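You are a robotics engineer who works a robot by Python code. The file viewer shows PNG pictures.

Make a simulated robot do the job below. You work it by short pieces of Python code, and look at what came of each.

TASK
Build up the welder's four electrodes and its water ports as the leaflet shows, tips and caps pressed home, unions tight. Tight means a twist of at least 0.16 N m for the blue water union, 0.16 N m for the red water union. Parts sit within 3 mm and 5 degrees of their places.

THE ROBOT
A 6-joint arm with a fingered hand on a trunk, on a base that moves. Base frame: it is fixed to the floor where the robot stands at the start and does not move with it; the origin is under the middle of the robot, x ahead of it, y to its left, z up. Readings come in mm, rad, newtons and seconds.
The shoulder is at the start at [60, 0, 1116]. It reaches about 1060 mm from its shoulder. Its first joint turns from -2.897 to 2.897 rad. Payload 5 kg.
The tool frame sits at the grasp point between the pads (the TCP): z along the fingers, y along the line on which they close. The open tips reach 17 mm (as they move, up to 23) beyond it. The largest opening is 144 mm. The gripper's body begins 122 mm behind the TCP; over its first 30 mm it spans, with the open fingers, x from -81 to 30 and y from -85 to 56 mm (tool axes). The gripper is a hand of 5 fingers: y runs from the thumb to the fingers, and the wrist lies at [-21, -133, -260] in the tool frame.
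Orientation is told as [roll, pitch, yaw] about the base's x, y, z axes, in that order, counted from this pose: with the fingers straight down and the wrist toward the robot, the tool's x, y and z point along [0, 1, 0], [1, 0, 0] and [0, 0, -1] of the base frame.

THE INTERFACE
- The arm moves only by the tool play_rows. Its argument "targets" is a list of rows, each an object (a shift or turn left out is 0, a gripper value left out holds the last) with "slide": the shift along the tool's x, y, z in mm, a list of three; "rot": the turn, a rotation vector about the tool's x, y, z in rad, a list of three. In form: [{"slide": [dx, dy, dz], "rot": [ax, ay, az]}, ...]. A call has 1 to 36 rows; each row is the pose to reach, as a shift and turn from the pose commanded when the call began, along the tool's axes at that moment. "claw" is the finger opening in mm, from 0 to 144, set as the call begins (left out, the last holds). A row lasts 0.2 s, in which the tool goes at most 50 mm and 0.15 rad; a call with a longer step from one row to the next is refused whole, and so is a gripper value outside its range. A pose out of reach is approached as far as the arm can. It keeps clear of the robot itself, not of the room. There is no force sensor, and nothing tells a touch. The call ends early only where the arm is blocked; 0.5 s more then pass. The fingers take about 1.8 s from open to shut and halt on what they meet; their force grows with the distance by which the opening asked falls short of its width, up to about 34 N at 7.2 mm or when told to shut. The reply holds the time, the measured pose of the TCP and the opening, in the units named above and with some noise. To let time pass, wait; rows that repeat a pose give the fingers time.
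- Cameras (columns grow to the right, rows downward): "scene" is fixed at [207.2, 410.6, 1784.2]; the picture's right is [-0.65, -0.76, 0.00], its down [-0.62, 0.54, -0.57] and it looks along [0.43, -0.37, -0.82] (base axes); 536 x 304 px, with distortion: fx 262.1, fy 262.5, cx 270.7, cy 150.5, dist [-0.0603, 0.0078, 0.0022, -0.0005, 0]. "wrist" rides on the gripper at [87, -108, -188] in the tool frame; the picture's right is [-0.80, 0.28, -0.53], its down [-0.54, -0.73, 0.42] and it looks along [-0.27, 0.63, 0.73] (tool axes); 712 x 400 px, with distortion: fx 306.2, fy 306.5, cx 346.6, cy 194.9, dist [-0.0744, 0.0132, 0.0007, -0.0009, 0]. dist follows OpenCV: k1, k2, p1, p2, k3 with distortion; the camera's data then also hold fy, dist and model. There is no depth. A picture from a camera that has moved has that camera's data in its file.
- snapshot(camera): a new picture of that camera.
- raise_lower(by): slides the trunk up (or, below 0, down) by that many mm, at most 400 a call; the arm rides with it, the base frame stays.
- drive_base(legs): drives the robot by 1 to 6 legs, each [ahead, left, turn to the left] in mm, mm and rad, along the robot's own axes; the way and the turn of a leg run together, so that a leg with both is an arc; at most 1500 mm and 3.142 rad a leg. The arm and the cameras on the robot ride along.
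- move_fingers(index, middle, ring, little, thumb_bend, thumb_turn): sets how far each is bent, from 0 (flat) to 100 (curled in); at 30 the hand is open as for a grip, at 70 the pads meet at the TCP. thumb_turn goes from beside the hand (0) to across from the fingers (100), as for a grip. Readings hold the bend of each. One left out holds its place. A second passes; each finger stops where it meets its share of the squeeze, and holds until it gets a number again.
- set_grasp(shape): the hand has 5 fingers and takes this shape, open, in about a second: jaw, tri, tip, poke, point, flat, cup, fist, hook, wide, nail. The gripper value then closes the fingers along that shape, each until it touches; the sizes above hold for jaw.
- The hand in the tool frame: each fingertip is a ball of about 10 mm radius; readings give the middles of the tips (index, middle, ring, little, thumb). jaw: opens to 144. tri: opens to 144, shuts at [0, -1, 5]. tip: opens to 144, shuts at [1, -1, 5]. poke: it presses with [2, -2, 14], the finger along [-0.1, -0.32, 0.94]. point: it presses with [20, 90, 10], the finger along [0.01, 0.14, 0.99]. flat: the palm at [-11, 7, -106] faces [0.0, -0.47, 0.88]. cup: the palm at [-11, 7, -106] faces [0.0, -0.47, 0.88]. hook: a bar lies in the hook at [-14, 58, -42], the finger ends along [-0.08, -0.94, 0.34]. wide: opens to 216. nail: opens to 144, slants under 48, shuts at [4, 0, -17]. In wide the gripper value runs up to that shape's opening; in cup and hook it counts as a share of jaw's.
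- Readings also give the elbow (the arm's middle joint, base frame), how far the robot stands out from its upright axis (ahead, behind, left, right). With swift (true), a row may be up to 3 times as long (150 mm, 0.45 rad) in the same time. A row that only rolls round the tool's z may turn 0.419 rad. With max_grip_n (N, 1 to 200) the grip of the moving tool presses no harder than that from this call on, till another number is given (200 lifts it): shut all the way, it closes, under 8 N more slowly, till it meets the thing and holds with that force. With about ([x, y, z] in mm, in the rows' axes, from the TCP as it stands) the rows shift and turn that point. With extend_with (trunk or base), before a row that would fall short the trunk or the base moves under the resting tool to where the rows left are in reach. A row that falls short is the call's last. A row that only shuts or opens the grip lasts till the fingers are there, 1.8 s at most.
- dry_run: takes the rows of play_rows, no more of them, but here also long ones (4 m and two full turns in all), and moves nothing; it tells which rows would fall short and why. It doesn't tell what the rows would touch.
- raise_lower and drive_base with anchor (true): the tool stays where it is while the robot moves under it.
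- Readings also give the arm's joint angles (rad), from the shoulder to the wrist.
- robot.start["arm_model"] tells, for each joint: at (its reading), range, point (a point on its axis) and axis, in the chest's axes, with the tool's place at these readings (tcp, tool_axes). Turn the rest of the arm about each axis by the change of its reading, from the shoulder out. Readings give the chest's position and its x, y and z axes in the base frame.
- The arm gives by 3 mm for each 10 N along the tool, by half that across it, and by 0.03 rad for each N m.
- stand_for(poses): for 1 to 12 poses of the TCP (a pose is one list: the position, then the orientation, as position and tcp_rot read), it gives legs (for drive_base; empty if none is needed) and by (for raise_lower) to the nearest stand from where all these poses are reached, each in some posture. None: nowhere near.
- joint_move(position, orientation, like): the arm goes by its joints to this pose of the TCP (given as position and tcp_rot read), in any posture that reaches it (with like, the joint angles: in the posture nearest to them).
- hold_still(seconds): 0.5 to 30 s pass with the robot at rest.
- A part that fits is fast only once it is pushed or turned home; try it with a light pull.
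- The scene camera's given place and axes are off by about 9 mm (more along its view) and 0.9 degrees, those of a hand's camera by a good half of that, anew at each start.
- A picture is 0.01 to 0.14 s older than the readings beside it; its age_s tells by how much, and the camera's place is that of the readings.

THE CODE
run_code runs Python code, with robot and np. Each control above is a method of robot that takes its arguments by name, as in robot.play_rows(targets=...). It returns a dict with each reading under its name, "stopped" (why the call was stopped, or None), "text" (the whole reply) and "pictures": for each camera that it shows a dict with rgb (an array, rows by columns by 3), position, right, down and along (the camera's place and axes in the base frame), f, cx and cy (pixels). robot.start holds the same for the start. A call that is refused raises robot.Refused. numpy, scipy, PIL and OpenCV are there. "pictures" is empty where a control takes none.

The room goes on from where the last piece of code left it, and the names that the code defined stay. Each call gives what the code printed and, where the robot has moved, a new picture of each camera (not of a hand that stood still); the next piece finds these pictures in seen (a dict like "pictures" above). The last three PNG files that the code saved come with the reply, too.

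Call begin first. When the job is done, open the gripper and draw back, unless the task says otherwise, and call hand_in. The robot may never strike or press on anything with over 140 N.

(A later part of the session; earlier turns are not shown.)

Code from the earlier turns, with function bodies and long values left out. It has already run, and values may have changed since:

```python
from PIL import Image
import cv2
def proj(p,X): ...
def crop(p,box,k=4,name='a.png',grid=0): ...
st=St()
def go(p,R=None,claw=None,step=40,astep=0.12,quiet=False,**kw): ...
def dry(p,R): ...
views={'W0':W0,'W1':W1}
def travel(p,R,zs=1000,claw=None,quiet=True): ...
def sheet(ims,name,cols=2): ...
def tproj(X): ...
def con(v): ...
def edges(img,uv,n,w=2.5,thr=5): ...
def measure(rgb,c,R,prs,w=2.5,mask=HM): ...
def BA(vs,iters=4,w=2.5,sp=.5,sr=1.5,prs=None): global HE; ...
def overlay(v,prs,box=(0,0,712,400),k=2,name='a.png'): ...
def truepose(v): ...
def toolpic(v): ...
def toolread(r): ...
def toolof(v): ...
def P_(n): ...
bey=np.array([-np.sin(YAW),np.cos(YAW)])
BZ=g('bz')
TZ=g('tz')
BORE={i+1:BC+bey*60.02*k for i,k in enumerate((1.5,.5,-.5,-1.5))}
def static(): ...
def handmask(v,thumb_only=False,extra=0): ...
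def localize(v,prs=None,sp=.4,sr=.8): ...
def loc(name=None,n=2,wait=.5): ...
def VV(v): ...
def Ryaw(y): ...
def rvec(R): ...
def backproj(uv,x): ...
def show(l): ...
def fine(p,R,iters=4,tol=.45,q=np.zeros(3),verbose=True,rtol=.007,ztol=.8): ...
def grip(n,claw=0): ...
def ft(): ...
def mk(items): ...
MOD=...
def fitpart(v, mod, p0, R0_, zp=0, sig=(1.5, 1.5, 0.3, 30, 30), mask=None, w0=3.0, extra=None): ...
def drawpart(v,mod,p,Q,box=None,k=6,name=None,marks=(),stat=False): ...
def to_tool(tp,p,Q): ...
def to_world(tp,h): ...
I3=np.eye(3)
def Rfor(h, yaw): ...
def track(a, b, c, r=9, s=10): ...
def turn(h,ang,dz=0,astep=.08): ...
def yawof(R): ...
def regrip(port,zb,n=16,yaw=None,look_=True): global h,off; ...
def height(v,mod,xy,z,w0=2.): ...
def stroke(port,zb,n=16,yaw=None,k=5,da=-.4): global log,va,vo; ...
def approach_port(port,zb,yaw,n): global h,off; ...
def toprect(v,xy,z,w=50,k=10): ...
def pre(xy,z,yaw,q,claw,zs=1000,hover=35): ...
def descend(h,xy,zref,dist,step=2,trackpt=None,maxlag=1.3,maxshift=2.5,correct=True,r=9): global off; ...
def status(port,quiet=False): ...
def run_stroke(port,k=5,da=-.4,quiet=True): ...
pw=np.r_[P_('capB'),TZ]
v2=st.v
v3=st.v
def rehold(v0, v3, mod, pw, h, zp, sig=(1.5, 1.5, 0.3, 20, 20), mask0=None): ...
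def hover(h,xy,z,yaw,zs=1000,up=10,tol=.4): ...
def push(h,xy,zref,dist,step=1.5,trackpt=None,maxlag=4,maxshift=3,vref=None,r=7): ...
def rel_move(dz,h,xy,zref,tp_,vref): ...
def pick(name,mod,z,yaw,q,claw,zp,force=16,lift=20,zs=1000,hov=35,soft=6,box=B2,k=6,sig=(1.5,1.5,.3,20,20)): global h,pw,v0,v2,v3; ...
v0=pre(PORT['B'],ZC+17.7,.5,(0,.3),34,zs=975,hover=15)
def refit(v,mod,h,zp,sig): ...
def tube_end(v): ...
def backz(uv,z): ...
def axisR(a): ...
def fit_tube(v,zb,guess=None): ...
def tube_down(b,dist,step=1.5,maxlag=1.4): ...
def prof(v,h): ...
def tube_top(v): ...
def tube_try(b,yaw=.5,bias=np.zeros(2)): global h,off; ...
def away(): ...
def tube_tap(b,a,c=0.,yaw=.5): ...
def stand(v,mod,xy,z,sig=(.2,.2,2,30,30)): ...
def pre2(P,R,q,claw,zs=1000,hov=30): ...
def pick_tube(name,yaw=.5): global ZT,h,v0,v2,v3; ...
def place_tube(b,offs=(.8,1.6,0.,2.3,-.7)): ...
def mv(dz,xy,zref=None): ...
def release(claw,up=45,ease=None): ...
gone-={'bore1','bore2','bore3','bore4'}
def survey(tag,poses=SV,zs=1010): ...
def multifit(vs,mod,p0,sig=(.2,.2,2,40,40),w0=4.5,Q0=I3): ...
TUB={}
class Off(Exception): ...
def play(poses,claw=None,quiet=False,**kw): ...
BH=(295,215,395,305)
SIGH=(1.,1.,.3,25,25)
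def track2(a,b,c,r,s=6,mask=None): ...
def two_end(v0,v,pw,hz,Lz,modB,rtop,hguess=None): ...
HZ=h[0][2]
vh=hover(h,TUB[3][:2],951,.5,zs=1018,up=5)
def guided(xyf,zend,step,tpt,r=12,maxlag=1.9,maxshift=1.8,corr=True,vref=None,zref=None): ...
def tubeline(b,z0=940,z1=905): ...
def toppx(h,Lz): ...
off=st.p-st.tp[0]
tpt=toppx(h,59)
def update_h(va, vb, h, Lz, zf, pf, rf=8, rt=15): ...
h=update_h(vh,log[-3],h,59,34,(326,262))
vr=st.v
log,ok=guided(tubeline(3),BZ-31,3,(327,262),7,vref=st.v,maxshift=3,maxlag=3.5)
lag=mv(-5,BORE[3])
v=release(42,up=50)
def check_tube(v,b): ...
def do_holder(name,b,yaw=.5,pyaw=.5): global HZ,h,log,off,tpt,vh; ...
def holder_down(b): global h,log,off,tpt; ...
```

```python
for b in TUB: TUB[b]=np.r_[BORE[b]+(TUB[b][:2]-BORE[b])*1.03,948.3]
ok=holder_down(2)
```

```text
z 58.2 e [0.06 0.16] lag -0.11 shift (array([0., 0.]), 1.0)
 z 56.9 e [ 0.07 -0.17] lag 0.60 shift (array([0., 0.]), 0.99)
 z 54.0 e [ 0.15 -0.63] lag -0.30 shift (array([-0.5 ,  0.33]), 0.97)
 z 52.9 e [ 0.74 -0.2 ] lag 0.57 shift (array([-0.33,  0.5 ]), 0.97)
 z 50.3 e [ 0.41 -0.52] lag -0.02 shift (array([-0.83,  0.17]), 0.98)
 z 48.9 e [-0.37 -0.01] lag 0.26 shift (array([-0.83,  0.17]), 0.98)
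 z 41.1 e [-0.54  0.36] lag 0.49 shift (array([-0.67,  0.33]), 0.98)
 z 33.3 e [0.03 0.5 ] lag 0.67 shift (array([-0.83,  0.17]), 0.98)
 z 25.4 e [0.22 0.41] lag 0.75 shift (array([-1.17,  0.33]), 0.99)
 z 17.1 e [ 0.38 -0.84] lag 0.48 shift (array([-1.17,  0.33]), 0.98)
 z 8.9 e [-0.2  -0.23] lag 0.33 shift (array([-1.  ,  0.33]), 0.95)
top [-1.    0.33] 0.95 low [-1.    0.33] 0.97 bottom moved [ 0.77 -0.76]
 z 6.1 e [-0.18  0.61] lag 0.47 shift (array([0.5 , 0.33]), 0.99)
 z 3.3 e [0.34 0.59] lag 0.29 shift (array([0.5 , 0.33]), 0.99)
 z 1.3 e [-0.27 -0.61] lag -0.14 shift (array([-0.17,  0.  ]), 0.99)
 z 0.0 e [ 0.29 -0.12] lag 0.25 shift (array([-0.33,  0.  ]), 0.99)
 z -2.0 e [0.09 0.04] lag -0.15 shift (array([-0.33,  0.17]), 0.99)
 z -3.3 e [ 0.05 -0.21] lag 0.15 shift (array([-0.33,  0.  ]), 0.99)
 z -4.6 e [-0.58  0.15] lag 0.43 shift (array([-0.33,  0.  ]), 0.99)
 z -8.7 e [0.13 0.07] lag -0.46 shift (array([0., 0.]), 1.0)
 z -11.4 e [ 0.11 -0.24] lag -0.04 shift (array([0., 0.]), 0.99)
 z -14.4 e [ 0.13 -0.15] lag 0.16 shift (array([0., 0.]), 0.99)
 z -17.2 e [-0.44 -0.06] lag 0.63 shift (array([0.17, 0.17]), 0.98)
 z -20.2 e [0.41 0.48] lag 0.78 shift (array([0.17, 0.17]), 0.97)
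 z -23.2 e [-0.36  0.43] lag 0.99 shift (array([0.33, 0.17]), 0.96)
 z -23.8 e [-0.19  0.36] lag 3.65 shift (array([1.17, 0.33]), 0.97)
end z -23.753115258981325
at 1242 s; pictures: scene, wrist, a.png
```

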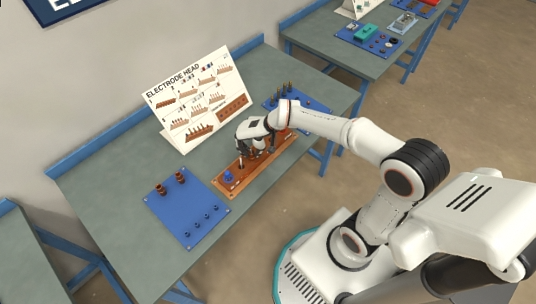

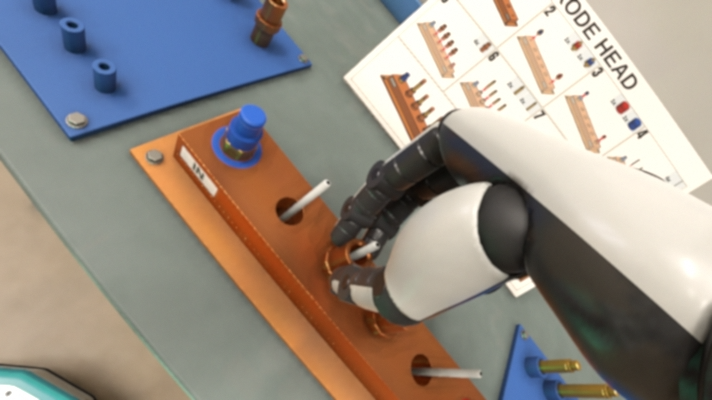

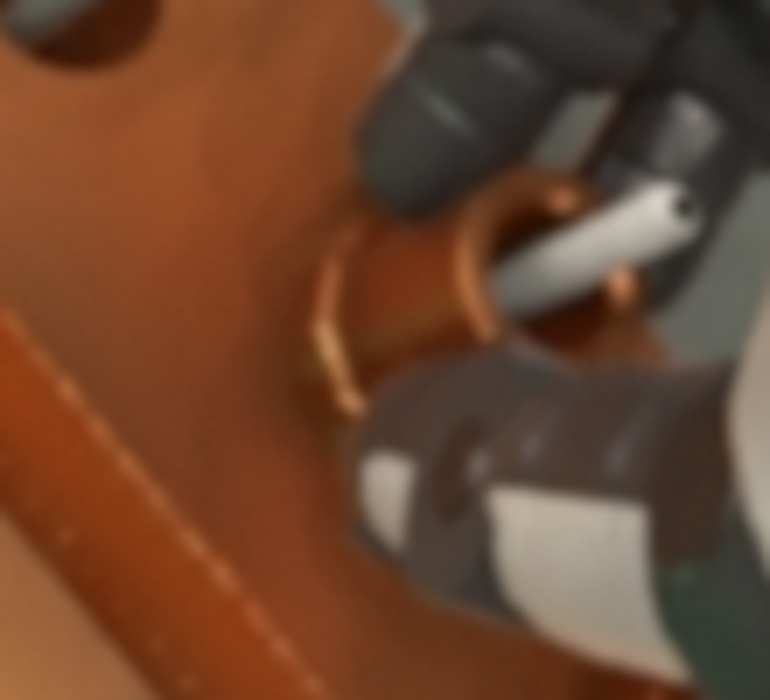

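```python
release(42,up=50);gone.add('bore2')
do_holder('o3',4)
```

```text
pre e [ 0.42 -0.04  1.  ] (124, 0.23, array([0.21, 0.11, 0.25])) w 40.9 idx [12.3, 31.1, 6.5] mid [-12.7, 31.3, 6.2] th [0.4, -32.9, 5.2]
w 12.7 idx [11.8, 17.3, 5.4] mid [-12.7, 17.1, 5.9] th [2.1, -18.8, 3.8]
w 12.8 idx [12.2, 15.9, 5.1] mid [-12.5, 17.0, 5.9] th [-0.5, -18.9, 3.9]
rehold [-0.22  0.75 52.27] -> [ 0.09  0.45 52.27] tilt [  -8.96   10.77 -999.9 ] (36, 0.18)
top shift [ 0.5 -0.5] 0.88 top [-0.55  1.63 -6.73] bias [-0.16 -0.4 ] bottom [ 0.01  0.5  52.27] tilt [-9.61 19.05] (14, 0.08)
tube 4 dot offset px [ 1.24 -0.44]
hover e [-0.41 -0.08 -0.27] (544, 0.15, array([0.12, 0.13, 0.14]))
top shift [1.   0.67] 0.87 top [-1.25  0.97 -6.73] bias [-0.16 -0.4 ] bottom [ 0.07  0.65 52.27] tilt [-22.37   5.57] (15, 0.15)
at 1276 s; pictures: scene, wrist, a.png, b.png, c.png
```

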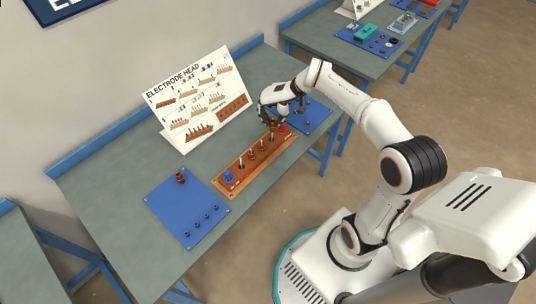

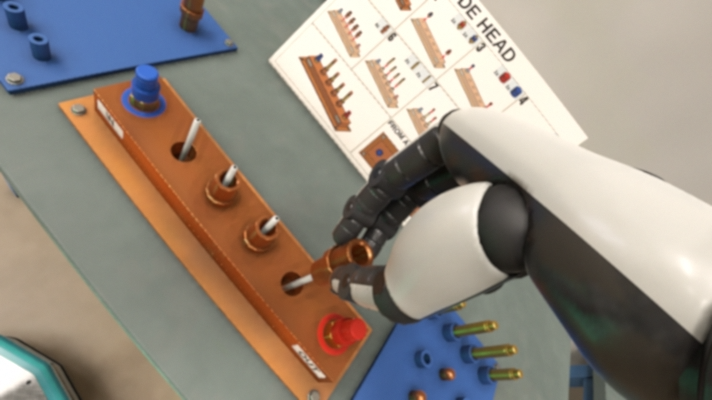

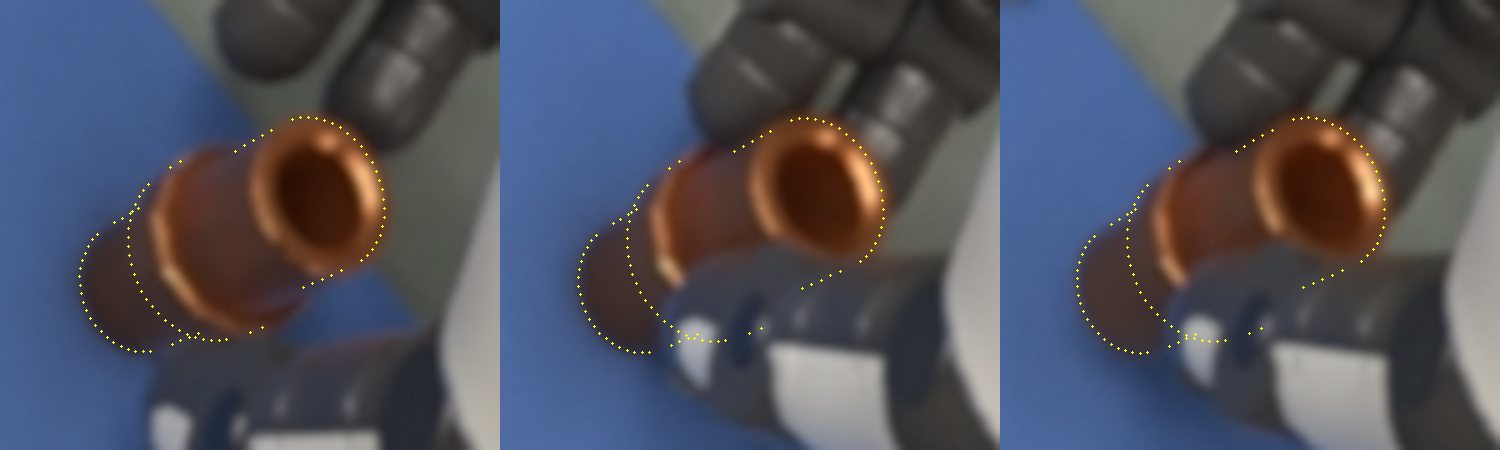

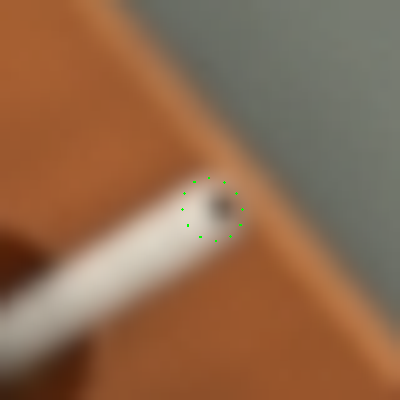

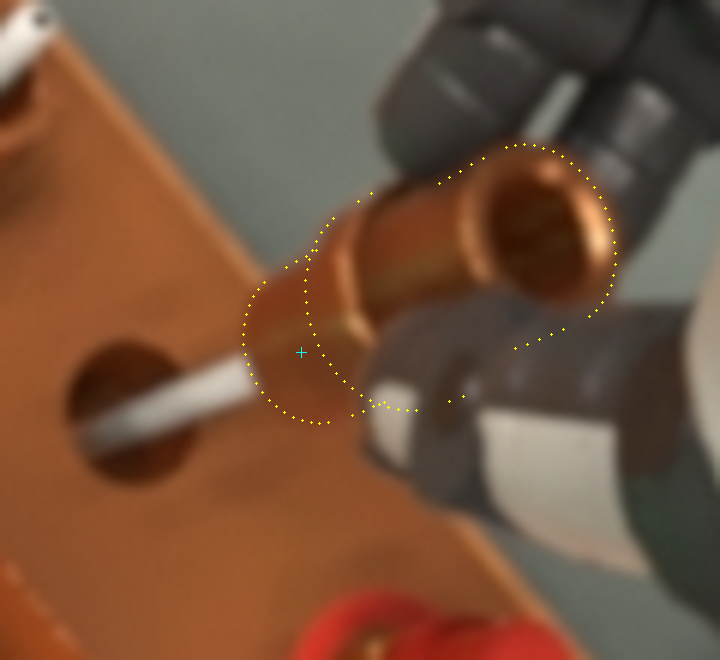

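```python
ok=holder_down(4)
```

```text
z 58.6 e [-0.2  0.1] lag -0.32 shift (array([0., 0.]), 1.0)
 z 56.9 e [-0.09  0.16] lag -0.01 shift (array([0., 0.]), 1.0)
 z 55.1 e [0.1  0.19] lag 0.26 shift (array([0., 0.]), 1.0)
 z 53.0 e [ 0.41 -0.41] lag 0.14 shift (array([0., 0.]), 1.0)
 z 51.3 e [ 0.6 -0.4] lag 0.48 shift (array([0., 0.]), 1.0)
 z 50.0 e [ 0.02 -0.43] lag 1.13 shift (array([0., 0.]), 1.0)
 z 41.7 e [-0.51 -0.16] lag 0.83 shift (array([-0.5,  0. ]), 0.99)
 z 33.4 e [-0.49  0.42] lag 0.50 shift (array([-0.5,  0. ]), 0.99)
 z 24.9 e [-0.27 -0.7 ] lag -0.02 shift (array([-0.5,  0. ]), 0.99)
 z 17.4 e [-0.93  0.54] lag 0.57 shift (array([-0.33,  0.17]), 0.99)
 z 9.4 e [-0.17 -0.44] lag 0.49 shift (array([-0.33,  0.17]), 0.96)
top [-0.33  0.17] 0.96 low [-0.33  0.17] 0.94 bottom moved [ 0.24 -0.3 ]
 z 6.6 e [-0.47 -0.11] lag 0.71 shift (array([-0.33, -0.17]), 0.99)
 z 3.5 e [ 0.03 -0.68] lag 0.48 shift (array([-0.33, -0.17]), 0.99)
 z 2.0 e [0.11 0.12] lag 0.60 shift (array([0., 0.]), 1.0)
 z 0.6 e [-0.47  0.08] lag 0.76 shift (array([0., 0.]), 1.0)
 z -1.4 e [-0.33  0.09] lag 0.38 shift (array([0.17, 0.  ]), 0.99)
 z -2.7 e [-0.35  0.88] lag 0.66 shift (array([ 0.17, -0.17]), 0.99)
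 z -4.1 e [ 0.53 -0.38] lag 0.87 shift (array([ 0.17, -0.17]), 0.99)
 z -7.8 e [ 0.09 -0.03] lag 0.44 shift (array([0., 0.]), 1.0)
 z -10.7 e [-0.41 -0.15] lag 0.69 shift (array([0., 0.]), 0.99)
 z -14.5 e [ 0.65 -0.29] lag 0.10 shift (array([0., 0.]), 0.99)
 z -17.0 e [-0.42 -0.05] lag 0.75 shift (array([0.17, 0.  ]), 0.97)
 z -20.0 e [-0.05 -0.56] lag 1.00 shift (array([ 0.  , -0.17]), 0.96)
 z -23.2 e [0.06 0.13] lag 1.03 shift (array([0.17, 0.  ]), 0.95)
 z -23.8 e [0.26 0.08] lag 3.65 shift (array([ 0.33, -0.17]), 0.94)
end z -23.751087364843784
at 1306 s; pictures: scene, wrist, a.png
```

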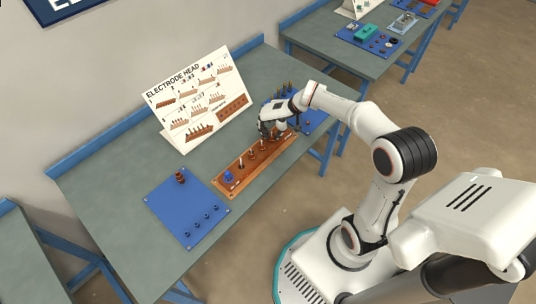

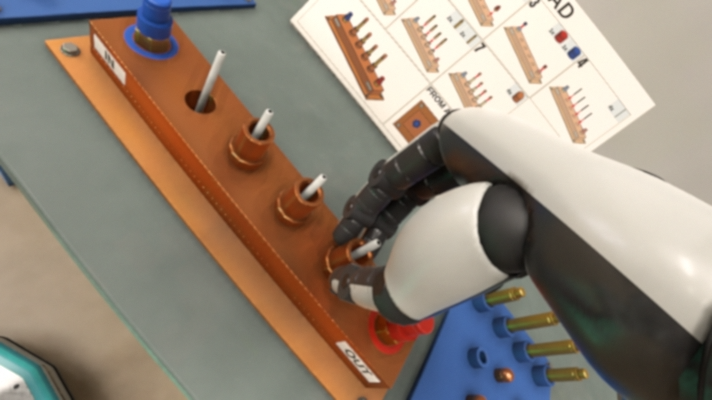

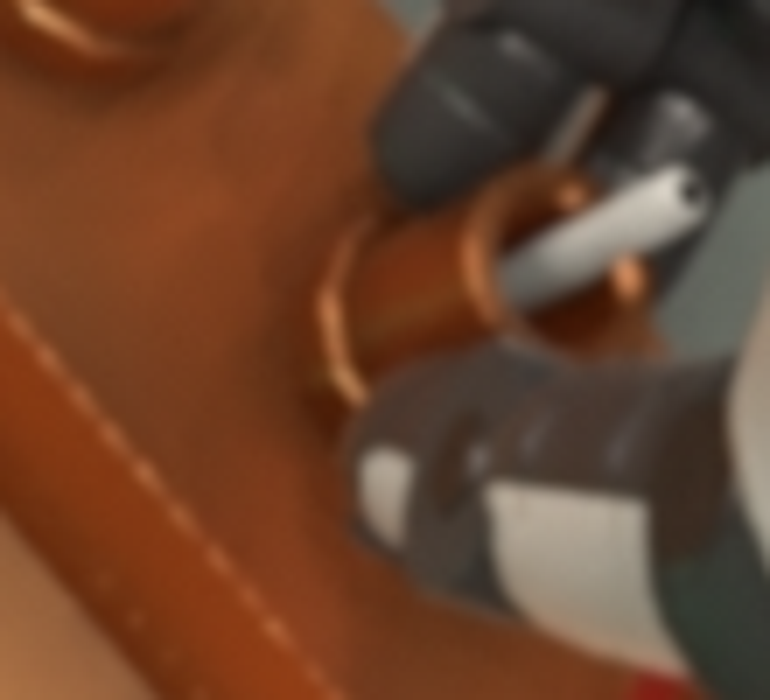

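```python
release(42,up=50);gone.add('bore4')
do_holder('o4',1)
```

```text
pre e [-0.33 -0.02 -0.43] (105, 0.09, array([0.21, 0.12, 0.21])) w 43.7 idx [12.2, 30.7, 5.0] mid [-11.1, 30.8, 5.1] th [0.0, -32.1, 4.4]
w 14.0 idx [13.0, 15.2, 4.4] mid [-12.2, 15.1, 6.0] th [-0.5, -20.9, 4.8]
w 14.3 idx [13.0, 15.2, 4.4] mid [-12.2, 15.1, 6.0] th [-0.7, -20.2, 4.5]
rehold [ 0.09  0.64 53.64] -> [ 0.47 -0.35 53.64] tilt [    1.32     1.81 -1000.  ] (38, 0.21)
top shift [-0.17 -0.5 ] 0.88 top [ 0.41  0.6  -5.36] bias [ 0.14 -0.41] bottom [ 0.42 -0.34 53.64] tilt [-0.18 15.96] (15, 0.11)
tube 1 dot offset px [ 1.09 -0.61]
hover e [ 0.3   0.06 -0.72] (319, 0.14, array([0.16, 0.13, 0.23]))
top shift [0.33 0.  ] 0.84 top [-0.13  0.45 -5.36] bias [ 0.14 -0.41] bottom [-0.15 -0.42 53.64] tilt [ 0.43 14.84] (14, 0.17)
at 1333 s; pictures: scene, wrist, a.png, b.png, c.png
```

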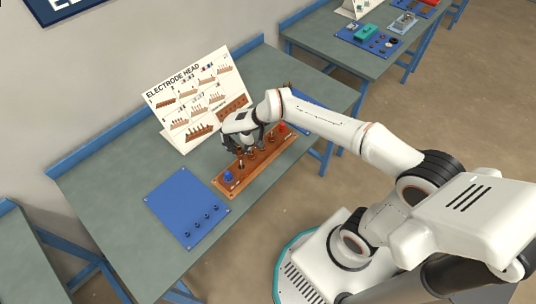

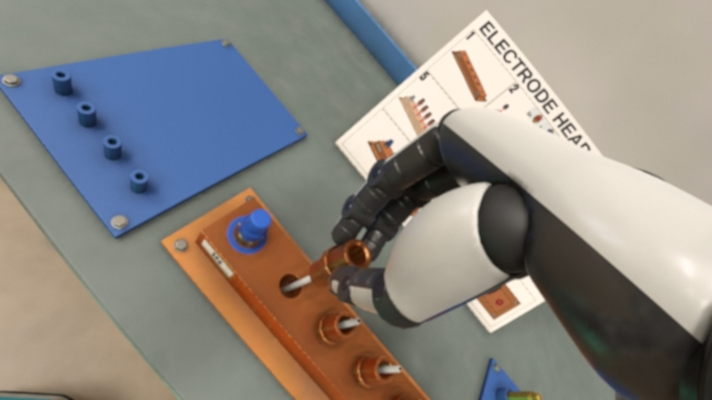

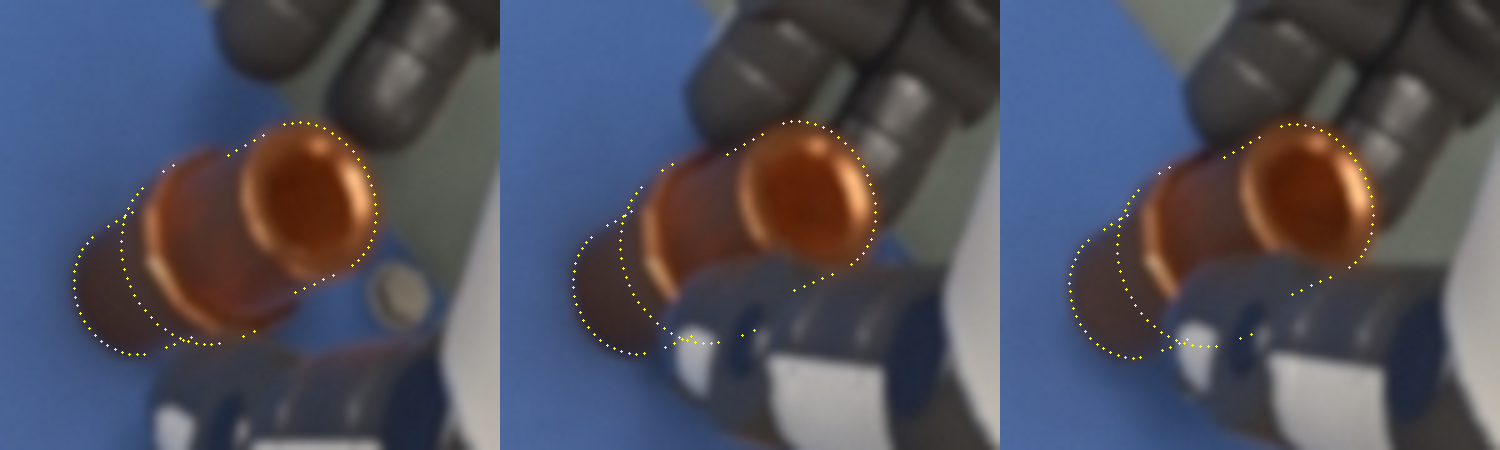

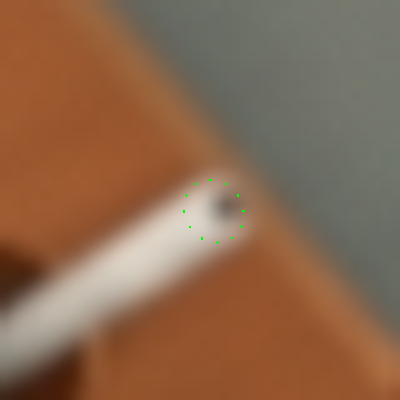

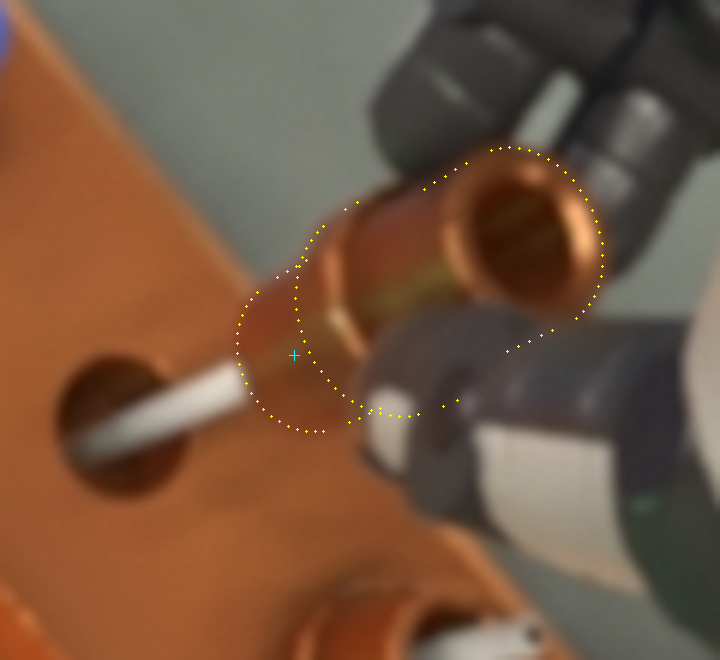

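```python
ok=holder_down(1)
if ok:
    release(42,up=60);gone.add('bore1')
    SV=[([700,60,1000],[0,0,1.0]),([720,-70,1000],[0,0,.9]),([690,-10,1000],[0,0,.3]),([660,0,1000],[0,0,-.5]),([690,-80,1000],[0,0,0.])]
    sv=survey('V',SV);sheet([v['rgb'] for v in sv],'b.png')
```

```text
z 58.8 e [0.64 0.01] lag -0.54 shift (array([0., 0.]), 1.0)
 z 56.0 e [-0.14  0.39] lag -1.29 shift (array([0., 0.]), 1.0)
 z 55.1 e [ 0.32 -0.56] lag -0.20 shift (array([-0.5 ,  0.33]), 0.98)
 z 53.8 e [ 0.3  -0.71] lag 0.44 shift (array([-0.17,  0.5 ]), 0.99)
 z 50.9 e [0.27 0.46] lag -0.42 shift (array([-0.17,  0.5 ]), 0.99)
 z 48.8 e [0.26 0.15] lag -0.54 shift (array([-0.17,  0.5 ]), 0.99)
 z 48.5 e [ 0.27 -0.08] lag -0.14 shift (array([-0.17,  0.5 ]), 0.98)
 z 40.3 e [0.81 0.5 ] lag -0.26 shift (array([-0.17,  0.5 ]), 0.98)
 z 32.4 e [ 0.88 -0.67] lag -0.18 shift (array([-0.33,  0.5 ]), 0.98)
 z 24.3 e [ 0.14 -0.09] lag -0.35 shift (array([-0.5 ,  0.33]), 0.98)
 z 16.9 e [-0.26 -0.66] lag 0.29 shift (array([-0.33,  0.5 ]), 0.97)
 z 7.7 e [ 0.25 -0.47] lag -0.89 shift (array([-0.33,  0.33]), 0.89)
top [-0.33  0.33] 0.89 low [-0.17  0.83] 0.96 bottom moved [-0.34 -1.01]
 z 4.4 e [-0.23 -0.65] lag -1.17 shift (array([0., 0.]), 1.0)
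 z 2.5 e [-0.35 -0.92] lag -0.50 shift (array([0.17, 0.33]), 0.99)
 z 0.6 e [-1.22  0.29] lag -0.77 shift (array([ 0.  , -0.17]), 1.0)
 z -0.6 e [0.06 0.16] lag -0.41 shift (array([ 0.  , -0.17]), 1.0)
 z -2.2 e [-0.7   0.58] lag -0.41 shift (array([ 0.  , -0.17]), 0.99)
 z -3.8 e [0.01 0.45] lag -0.42 shift (array([0., 0.]), 0.99)
 z -5.4 e [ 0.53 -0.35] lag -0.38 shift (array([-0.33, -0.5 ]), 0.99)
 z -8.6 e [0.9  0.09] lag -0.45 shift (array([0.  , 0.17]), 1.0)
 z -11.2 e [0.15 0.53] lag 0.21 shift (array([0.17, 0.17]), 0.99)
 z -14.8 e [-0.2  -0.02] lag -0.15 shift (array([0.17, 0.  ]), 0.98)
 z -18.1 e [-0.05 -0.26] lag -0.34 shift (array([0.17, 0.  ]), 0.98)
 z -21.7 e [0.28 0.17] lag -0.73 shift (array([0.5, 0.5]), 0.96)
 z -23.3 e [-0.07  0.21] lag 0.85 shift (array([0.67, 0.17]), 0.95)
 z -24.5 e [0.87 0.01] lag 2.93 shift (array([0.83, 0.  ]), 0.96)
end z -24.47409490321411
at 1380 s; pictures: scene, wrist, a.png, b.png
```

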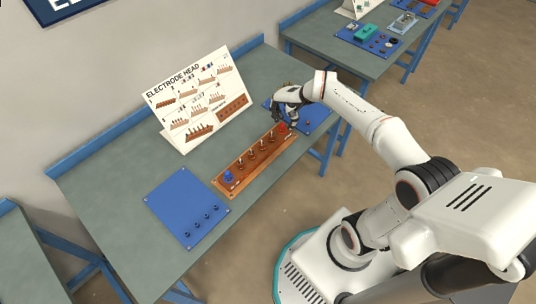

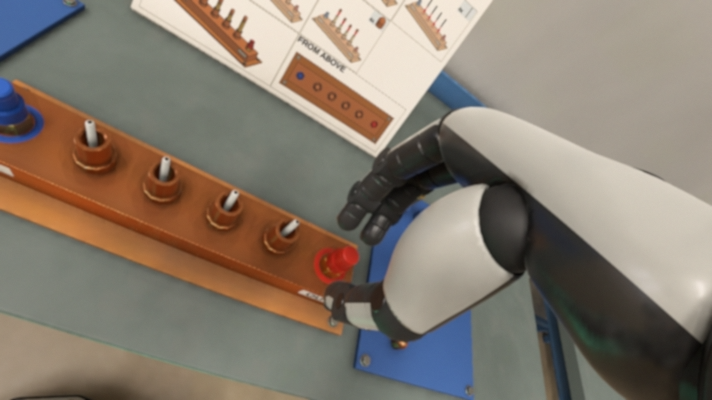

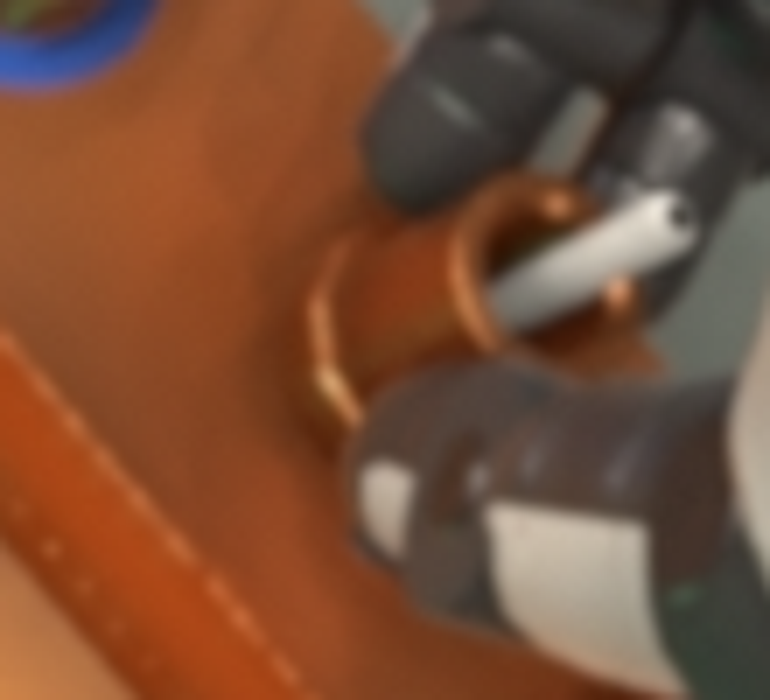

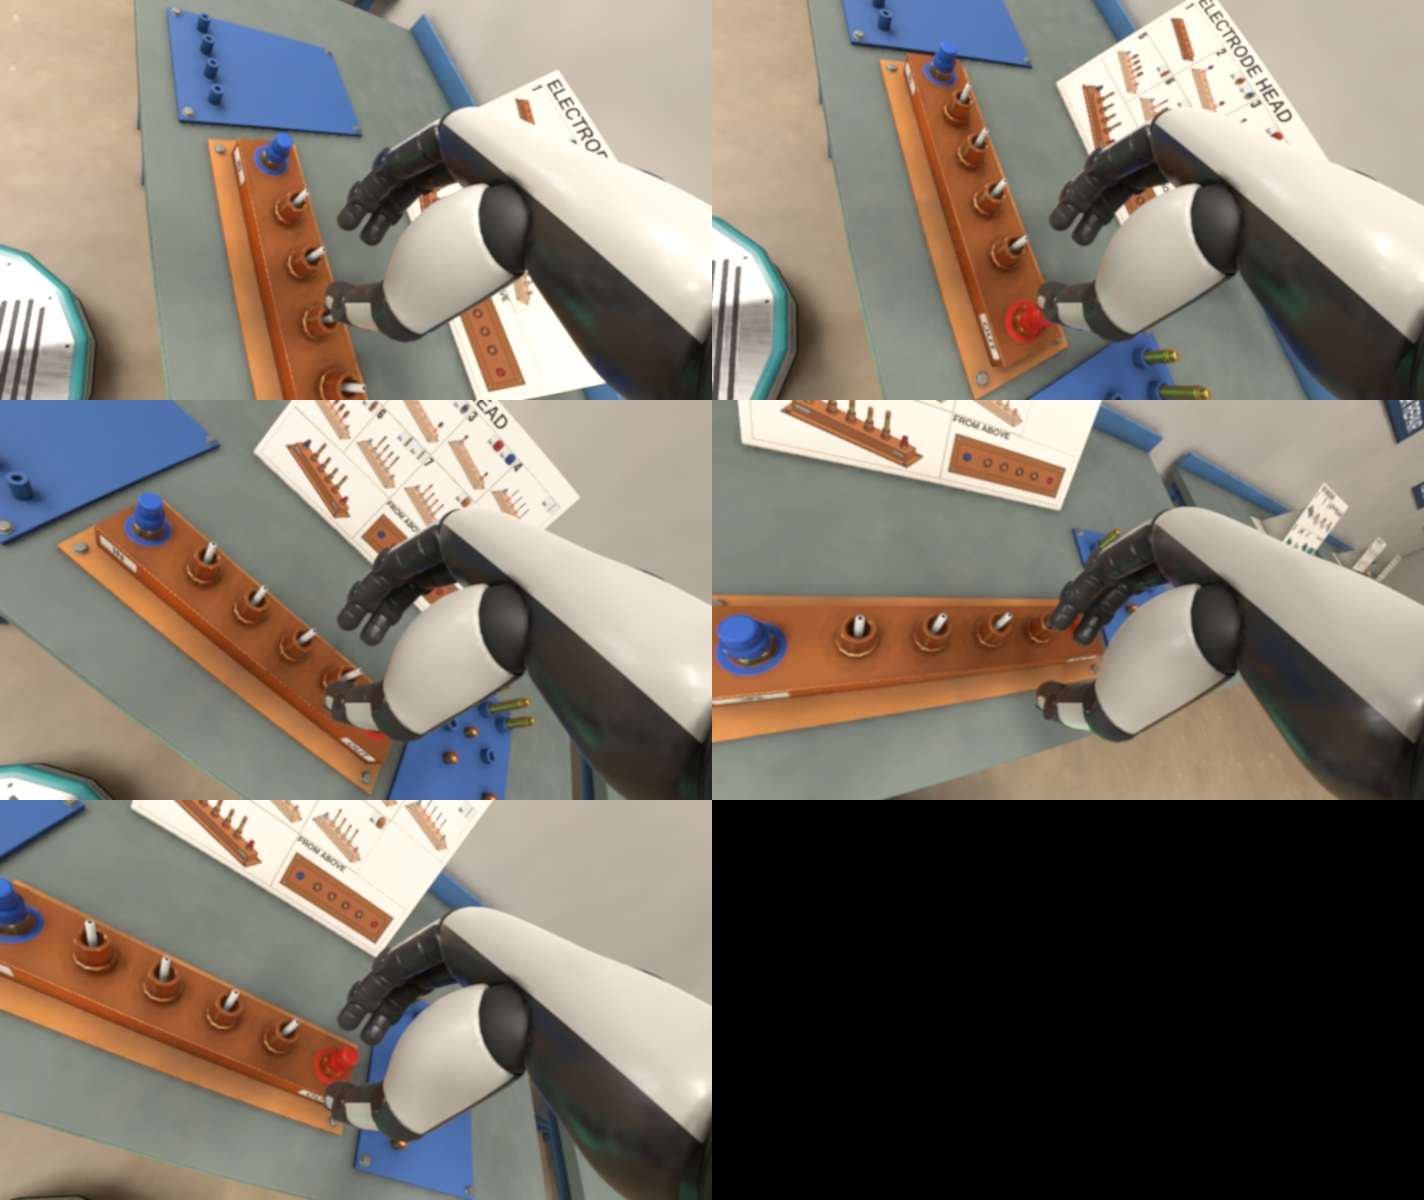

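```python
MOD['tubeT']=mk([('y',72,88,3.05)])
MOD['holdT']=mk([('c',58.7,11.9,'all'),('y',44,57,11.93),('c',34,15.0,'near')])
HOL={};ims=[]
for b in BORE:
    p,Q,f=multifit(sv,'tubeT',np.r_[BORE[b],857.],sig=(.05,.05,.05,25,25),w0=2.5);TUB[b]=p+Q[:,2]*91.5
    p2,Q2,f2=multifit(sv,'holdT',np.r_[BORE[b],BZ-24],sig=(.4,.4,1.,5,5),w0=2.);HOL[b]=p2+Q2[:,2]*59
    print(b,'tube top',TUB[b]-np.r_[BORE[b],0],f,'holder top',HOL[b]-np.r_[BORE[b],0],f2)
    for v in (sv[0 if b<3 else 1],sv[2],sv[3] if b<4 else sv[4]):
        u=proj(VV(v),np.r_[BORE[b],930]).astype(int);C=lambda X,r:('c','p',con(X[0]),con(X[1]),con(X[2]),con(r),'all')
        ims.append(np.array(overlay(VV(v),[C(TUB[b],3.05),C(HOL[b],11.9)],(u[0]-22,u[1]-22,u[0]+22,u[1]+22),8,None)))
sheet([ims[3*b+j] for j in range(3) for b in range(4)],'a.png',4)
```

```text
1 tube top [ -0.86  -0.21 948.5 ] (30, 0.15) holder top [ -0.16   0.25 925.01] (205, 0.37)
2 tube top [ -0.31   0.28 948.5 ] (30, 0.14) holder top [ -0.32  -0.27 924.7 ] (182, 0.3)
3 tube top [ -0.39   0.09 948.5 ] (25, 0.14) holder top [ -0.5   -0.38 924.91] (189, 0.25)
4 tube top [ -0.69  -0.08 948.5 ] (24, 0.25) holder top [ -0.41  -0.44 924.56] (145, 0.27)
at 1380 s; pictures: a.png
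```

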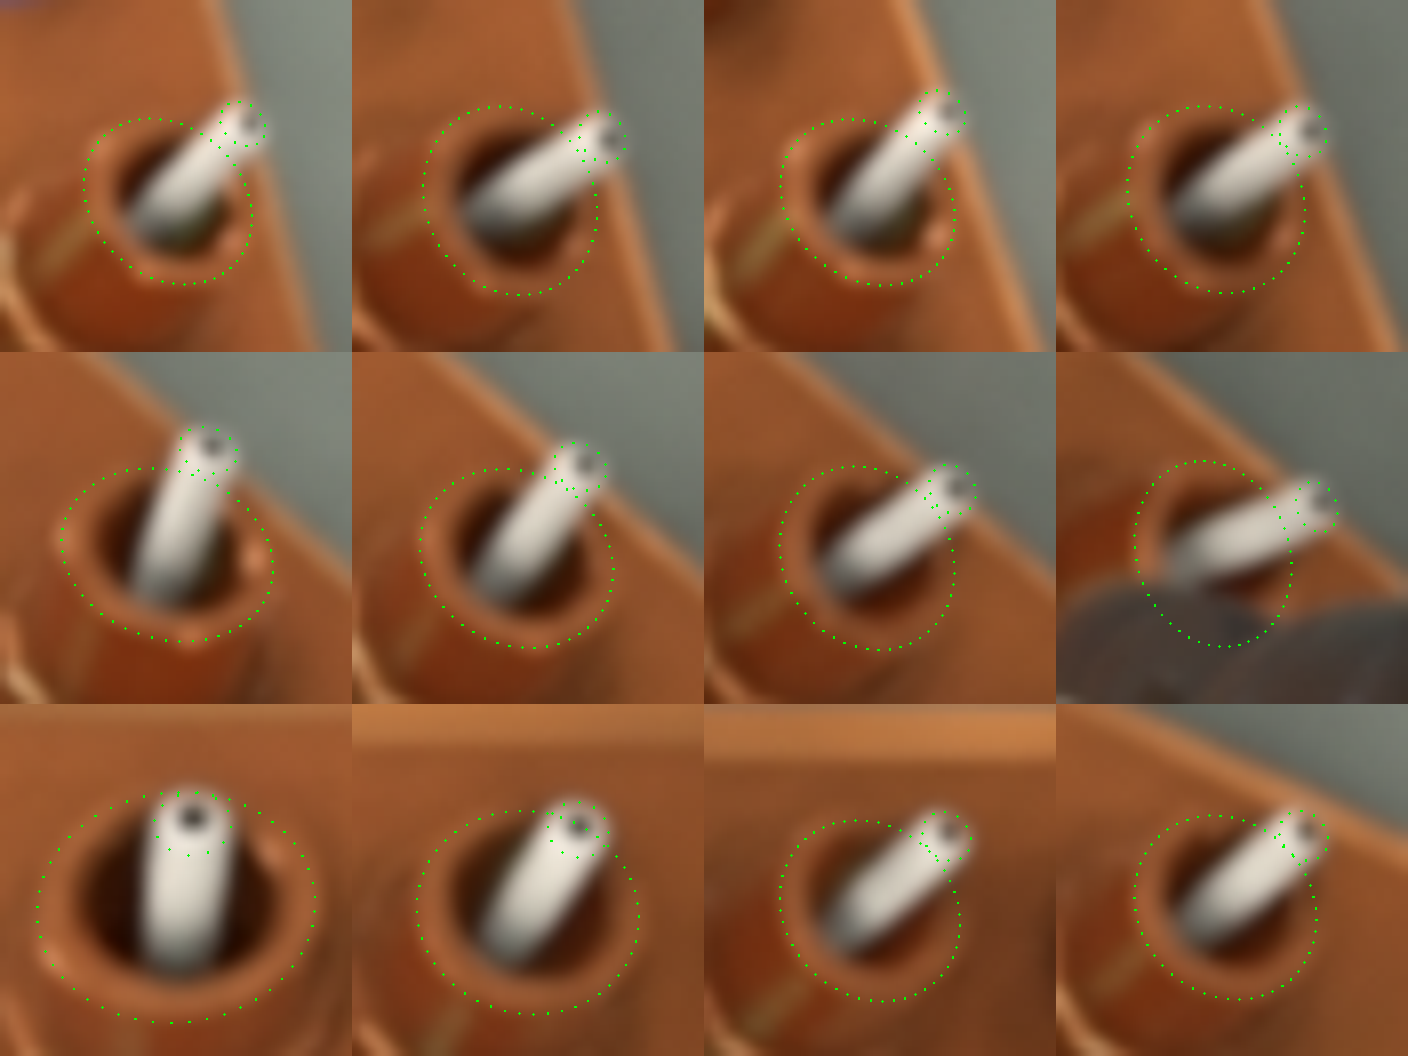

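```python
for uv in((392,245),(398,222),(405,205)): print(uv,backproj(uv,-13),backproj(uv,-16))
for n in('s1','s2','s3','s4'):
    for y in(-.4,-.1,.125):
        print(n,y,[dry(np.r_[P_(n),z],Ryaw(y))[:12] for z in(907,1030)])
v=views['L2'];crop(v,(330,170,450,290),8,'a.png',10);
```

```text
(392, 245) [-13.     7.56 -28.88] [-16.    11.08 -24.34]
(398, 222) [-13.    28.77 -29.88] [-16.    32.88 -25.37]
(405, 205) [-13.    44.07 -34.29] [-16.    48.61 -29.9 ]
s1 -0.4 ['every row is', 'every row is']
s1 -0.1 ['every row is', 'every row is']
s1 0.125 ['every row is', 'every row is']
s2 -0.4 ['every row is', 'every row is']
s2 -0.1 ['every row is', 'every row is']
s2 0.125 ['every row is', 'every row is']
s3 -0.4 ['every row is', 'every row is']
s3 -0.1 ['every row is', 'every row is']
s3 0.125 ['every row is', 'every row is']
s4 -0.4 ['every row is', 'every row is']
s4 -0.1 ['every row is', 'every row is']
s4 0.125 ['every row is', 'every row is']
at 1380 s; pictures: scene, wrist, a.png
```

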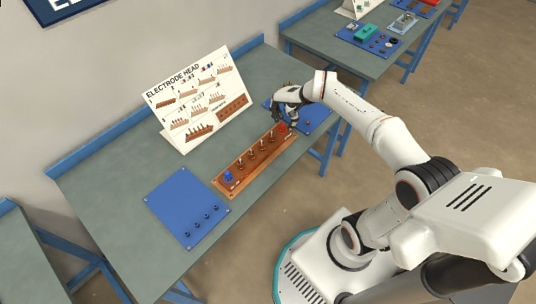

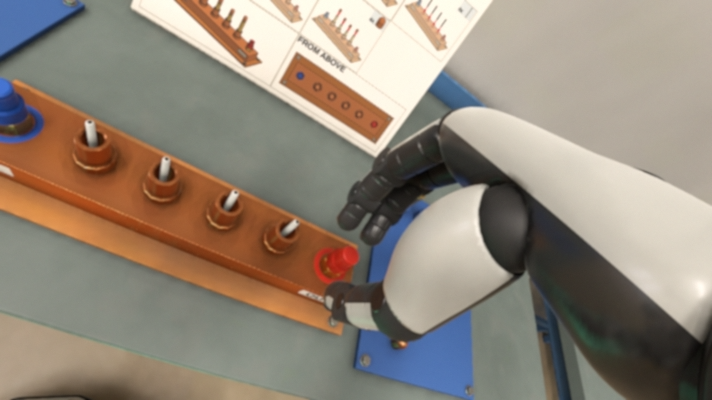

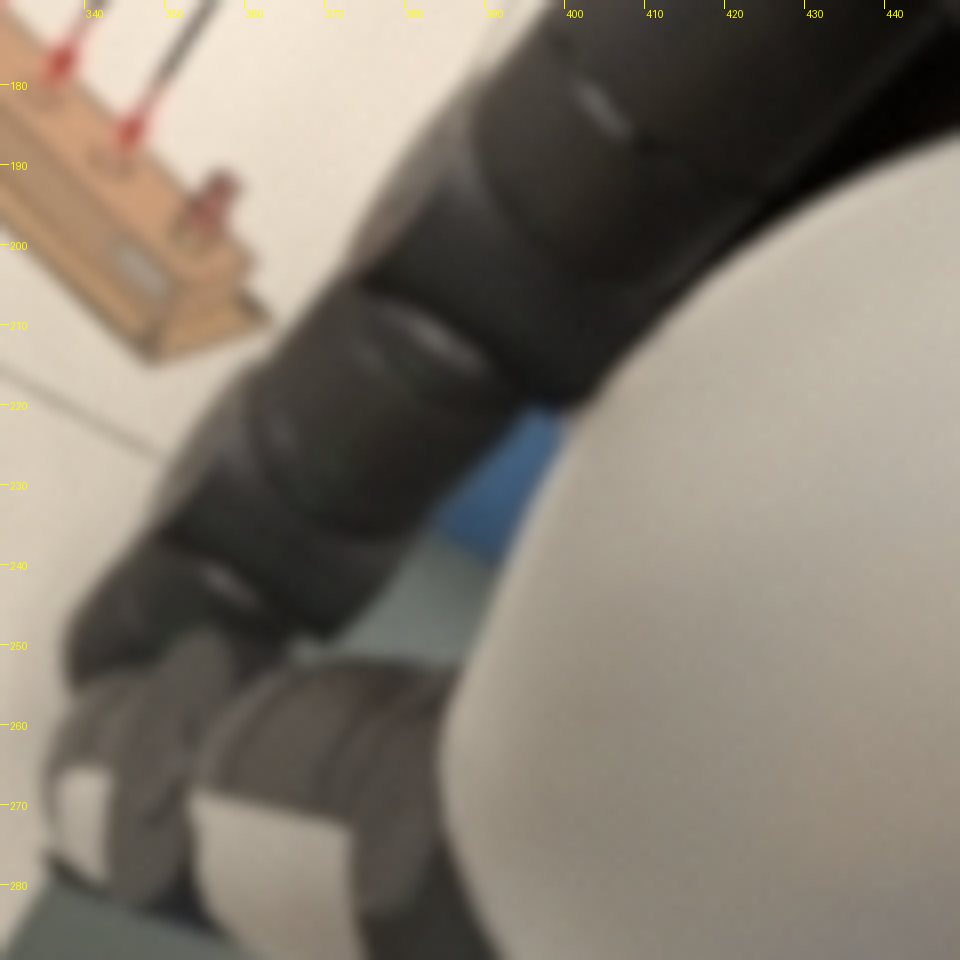

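```python
MOD['shB']=mk([('y',2,30,7.52),('c',0.3,7.4,'near'),('c',0.3,7.39,'near')])
def shank_pose(v,v0,pw,hz,Lz,hg):
    t0=to_tool(v0['tp'],pw,I3);top0=t0[0]+t0[1][:,2]*Lz;dz=hz-t0[0][2]
    sh,sc_=track2(v0,v,tproj(top0+[0,0,2]),9);top=backz(tproj(top0)+sh,top0[2]+dz);h0=(hg[0],axisR(top-hg[0]))
    p,Q=fitpart(v,'shB',*to_world(v['tp'],h0),Lz,(.1,.1,.05,30,30),w0=3.);hn=to_tool(v['tp'],p,Q)
    print('top shift',sh,sc_,'top',top,'bottom',hn[0],'tilt',hn[1][:2,2]*1000,v['pfit'][:2]);return hn
def pick_shank(name,yaw=-.05):
    global v0,v2,v3,h,pw,LZ,HZ,MODN,h_exp
    long_=name in('s2','s3');LZ=82.8 if long_ else 62.8;MODN='sl' if long_ else 'ss'
    v0=pre(P_(name),TZ+LZ-14,yaw,(0,1.3),29,zs=1000,hover=32);gone.add(name);pw=np.r_[P_(name),TZ]
    grip(6);grip(12);loc();v2=st.v;h=h_exp=to_tool(st.tp,pw,I3);HZ=h[0][2];print('expected',h[0],h[1][:2,2]*1000,ft())
    go(st.p+[0,0,30],step=5,quiet=True);loc();v3=st.v;print(ft());h=shank_pose(v3,v0,pw,HZ,LZ,h)
    sheet([drawpart(v,MODN,*to_world(v['tp'],hx),BH,5) for v,hx in((v0,to_tool(v0['tp'],pw,I3)),(v2,h_exp),(v3,h))],'a.png',3)
pick_shank('s2')
```

```text
pre e [ 0.03 -0.17 -0.34] (82, 0.13, array([0.18, 0.16, 0.28])) w 27.7 idx [12.3, 24.8, 6.5] mid [-14.0, 23.7, 6.3] th [-0.4, -24.8, 4.3]
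expected [-0.75  1.32 69.13] [ 3.43 -3.91] w 6.1 idx [12.1, 10.9, 5.8] mid [-10.8, 11.5, 5.0] th [1.5, -15.1, 2.9]
w 6.3 idx [13.2, 9.2, 4.8] mid [-10.8, 11.5, 5.0] th [0.6, -15.0, 3.8]
top shift [ 1.17 -0.67] 0.95 top [ -0.89   2.33 -13.67] bottom [ 1.4   0.02 69.07] tilt [-27.66  27.95] (25, 0.09)
at 1394 s; pictures: scene, wrist, a.png
```

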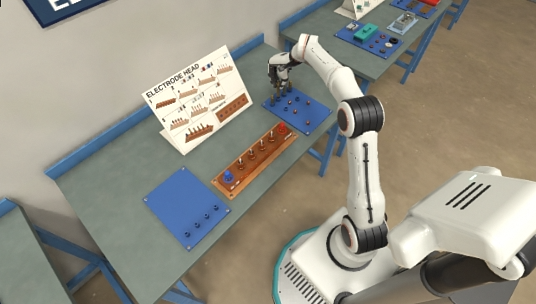

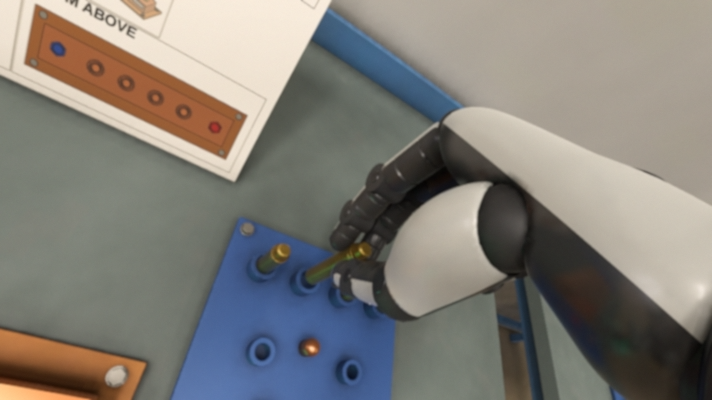

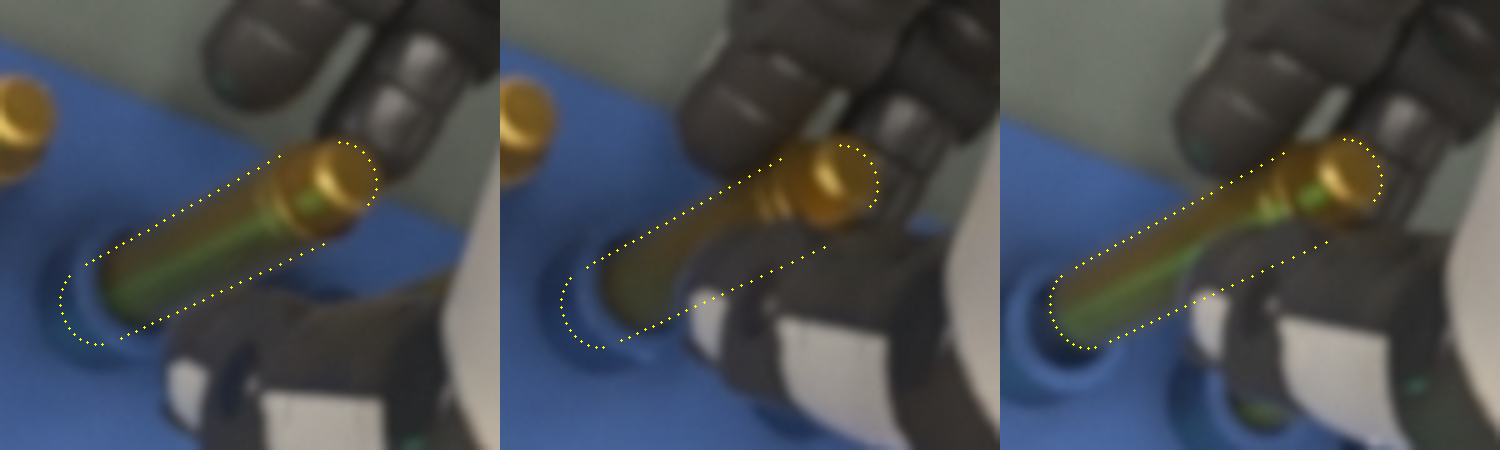

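```python
AW=np.array([-.62,.79,0])
def shank_hover(b,yaw=.5,bias=.5):
    global h,vh
    z=957+HZ;go([st.p[0],st.p[1],max(z,1012)],step=15,quiet=True)
    for i in range(3):
        hb=(h[0]-AW*bias,h[1])
        if i==0: vh=hover(hb,TUB[b][:2],953,yaw,zs=max(z,1012),up=4)
        else: print(fine(np.r_[TUB[b][:2],953],Rfor(hb,yaw),q=hb[0],verbose=False));vh=st.v
        hn=shank_pose(vh,v0,pw,HZ,LZ,h);d=np.linalg.norm(hn[0]-h[0]);h=hn
        if d<.5: break
    drawpart(vh,MODN,*to_world(vh['tp'],h),(275,225,385,315),8,'b.png',marks=[TUB[b]]);h=(h[0]-AW*bias,h[1])
shank_hover(1)
```

```text
hover e [0.23 0.11 0.23] (307, 0.12, array([0.17, 0.15, 0.25]))
top shift [ 1.5 -0.5] 0.9 top [ -1.2    2.37 -13.67] bottom [ 1.49 -0.17 69.06] tilt [-32.48  30.61] (19, 0.06)
at 1405 s; pictures: scene, wrist, b.png
```

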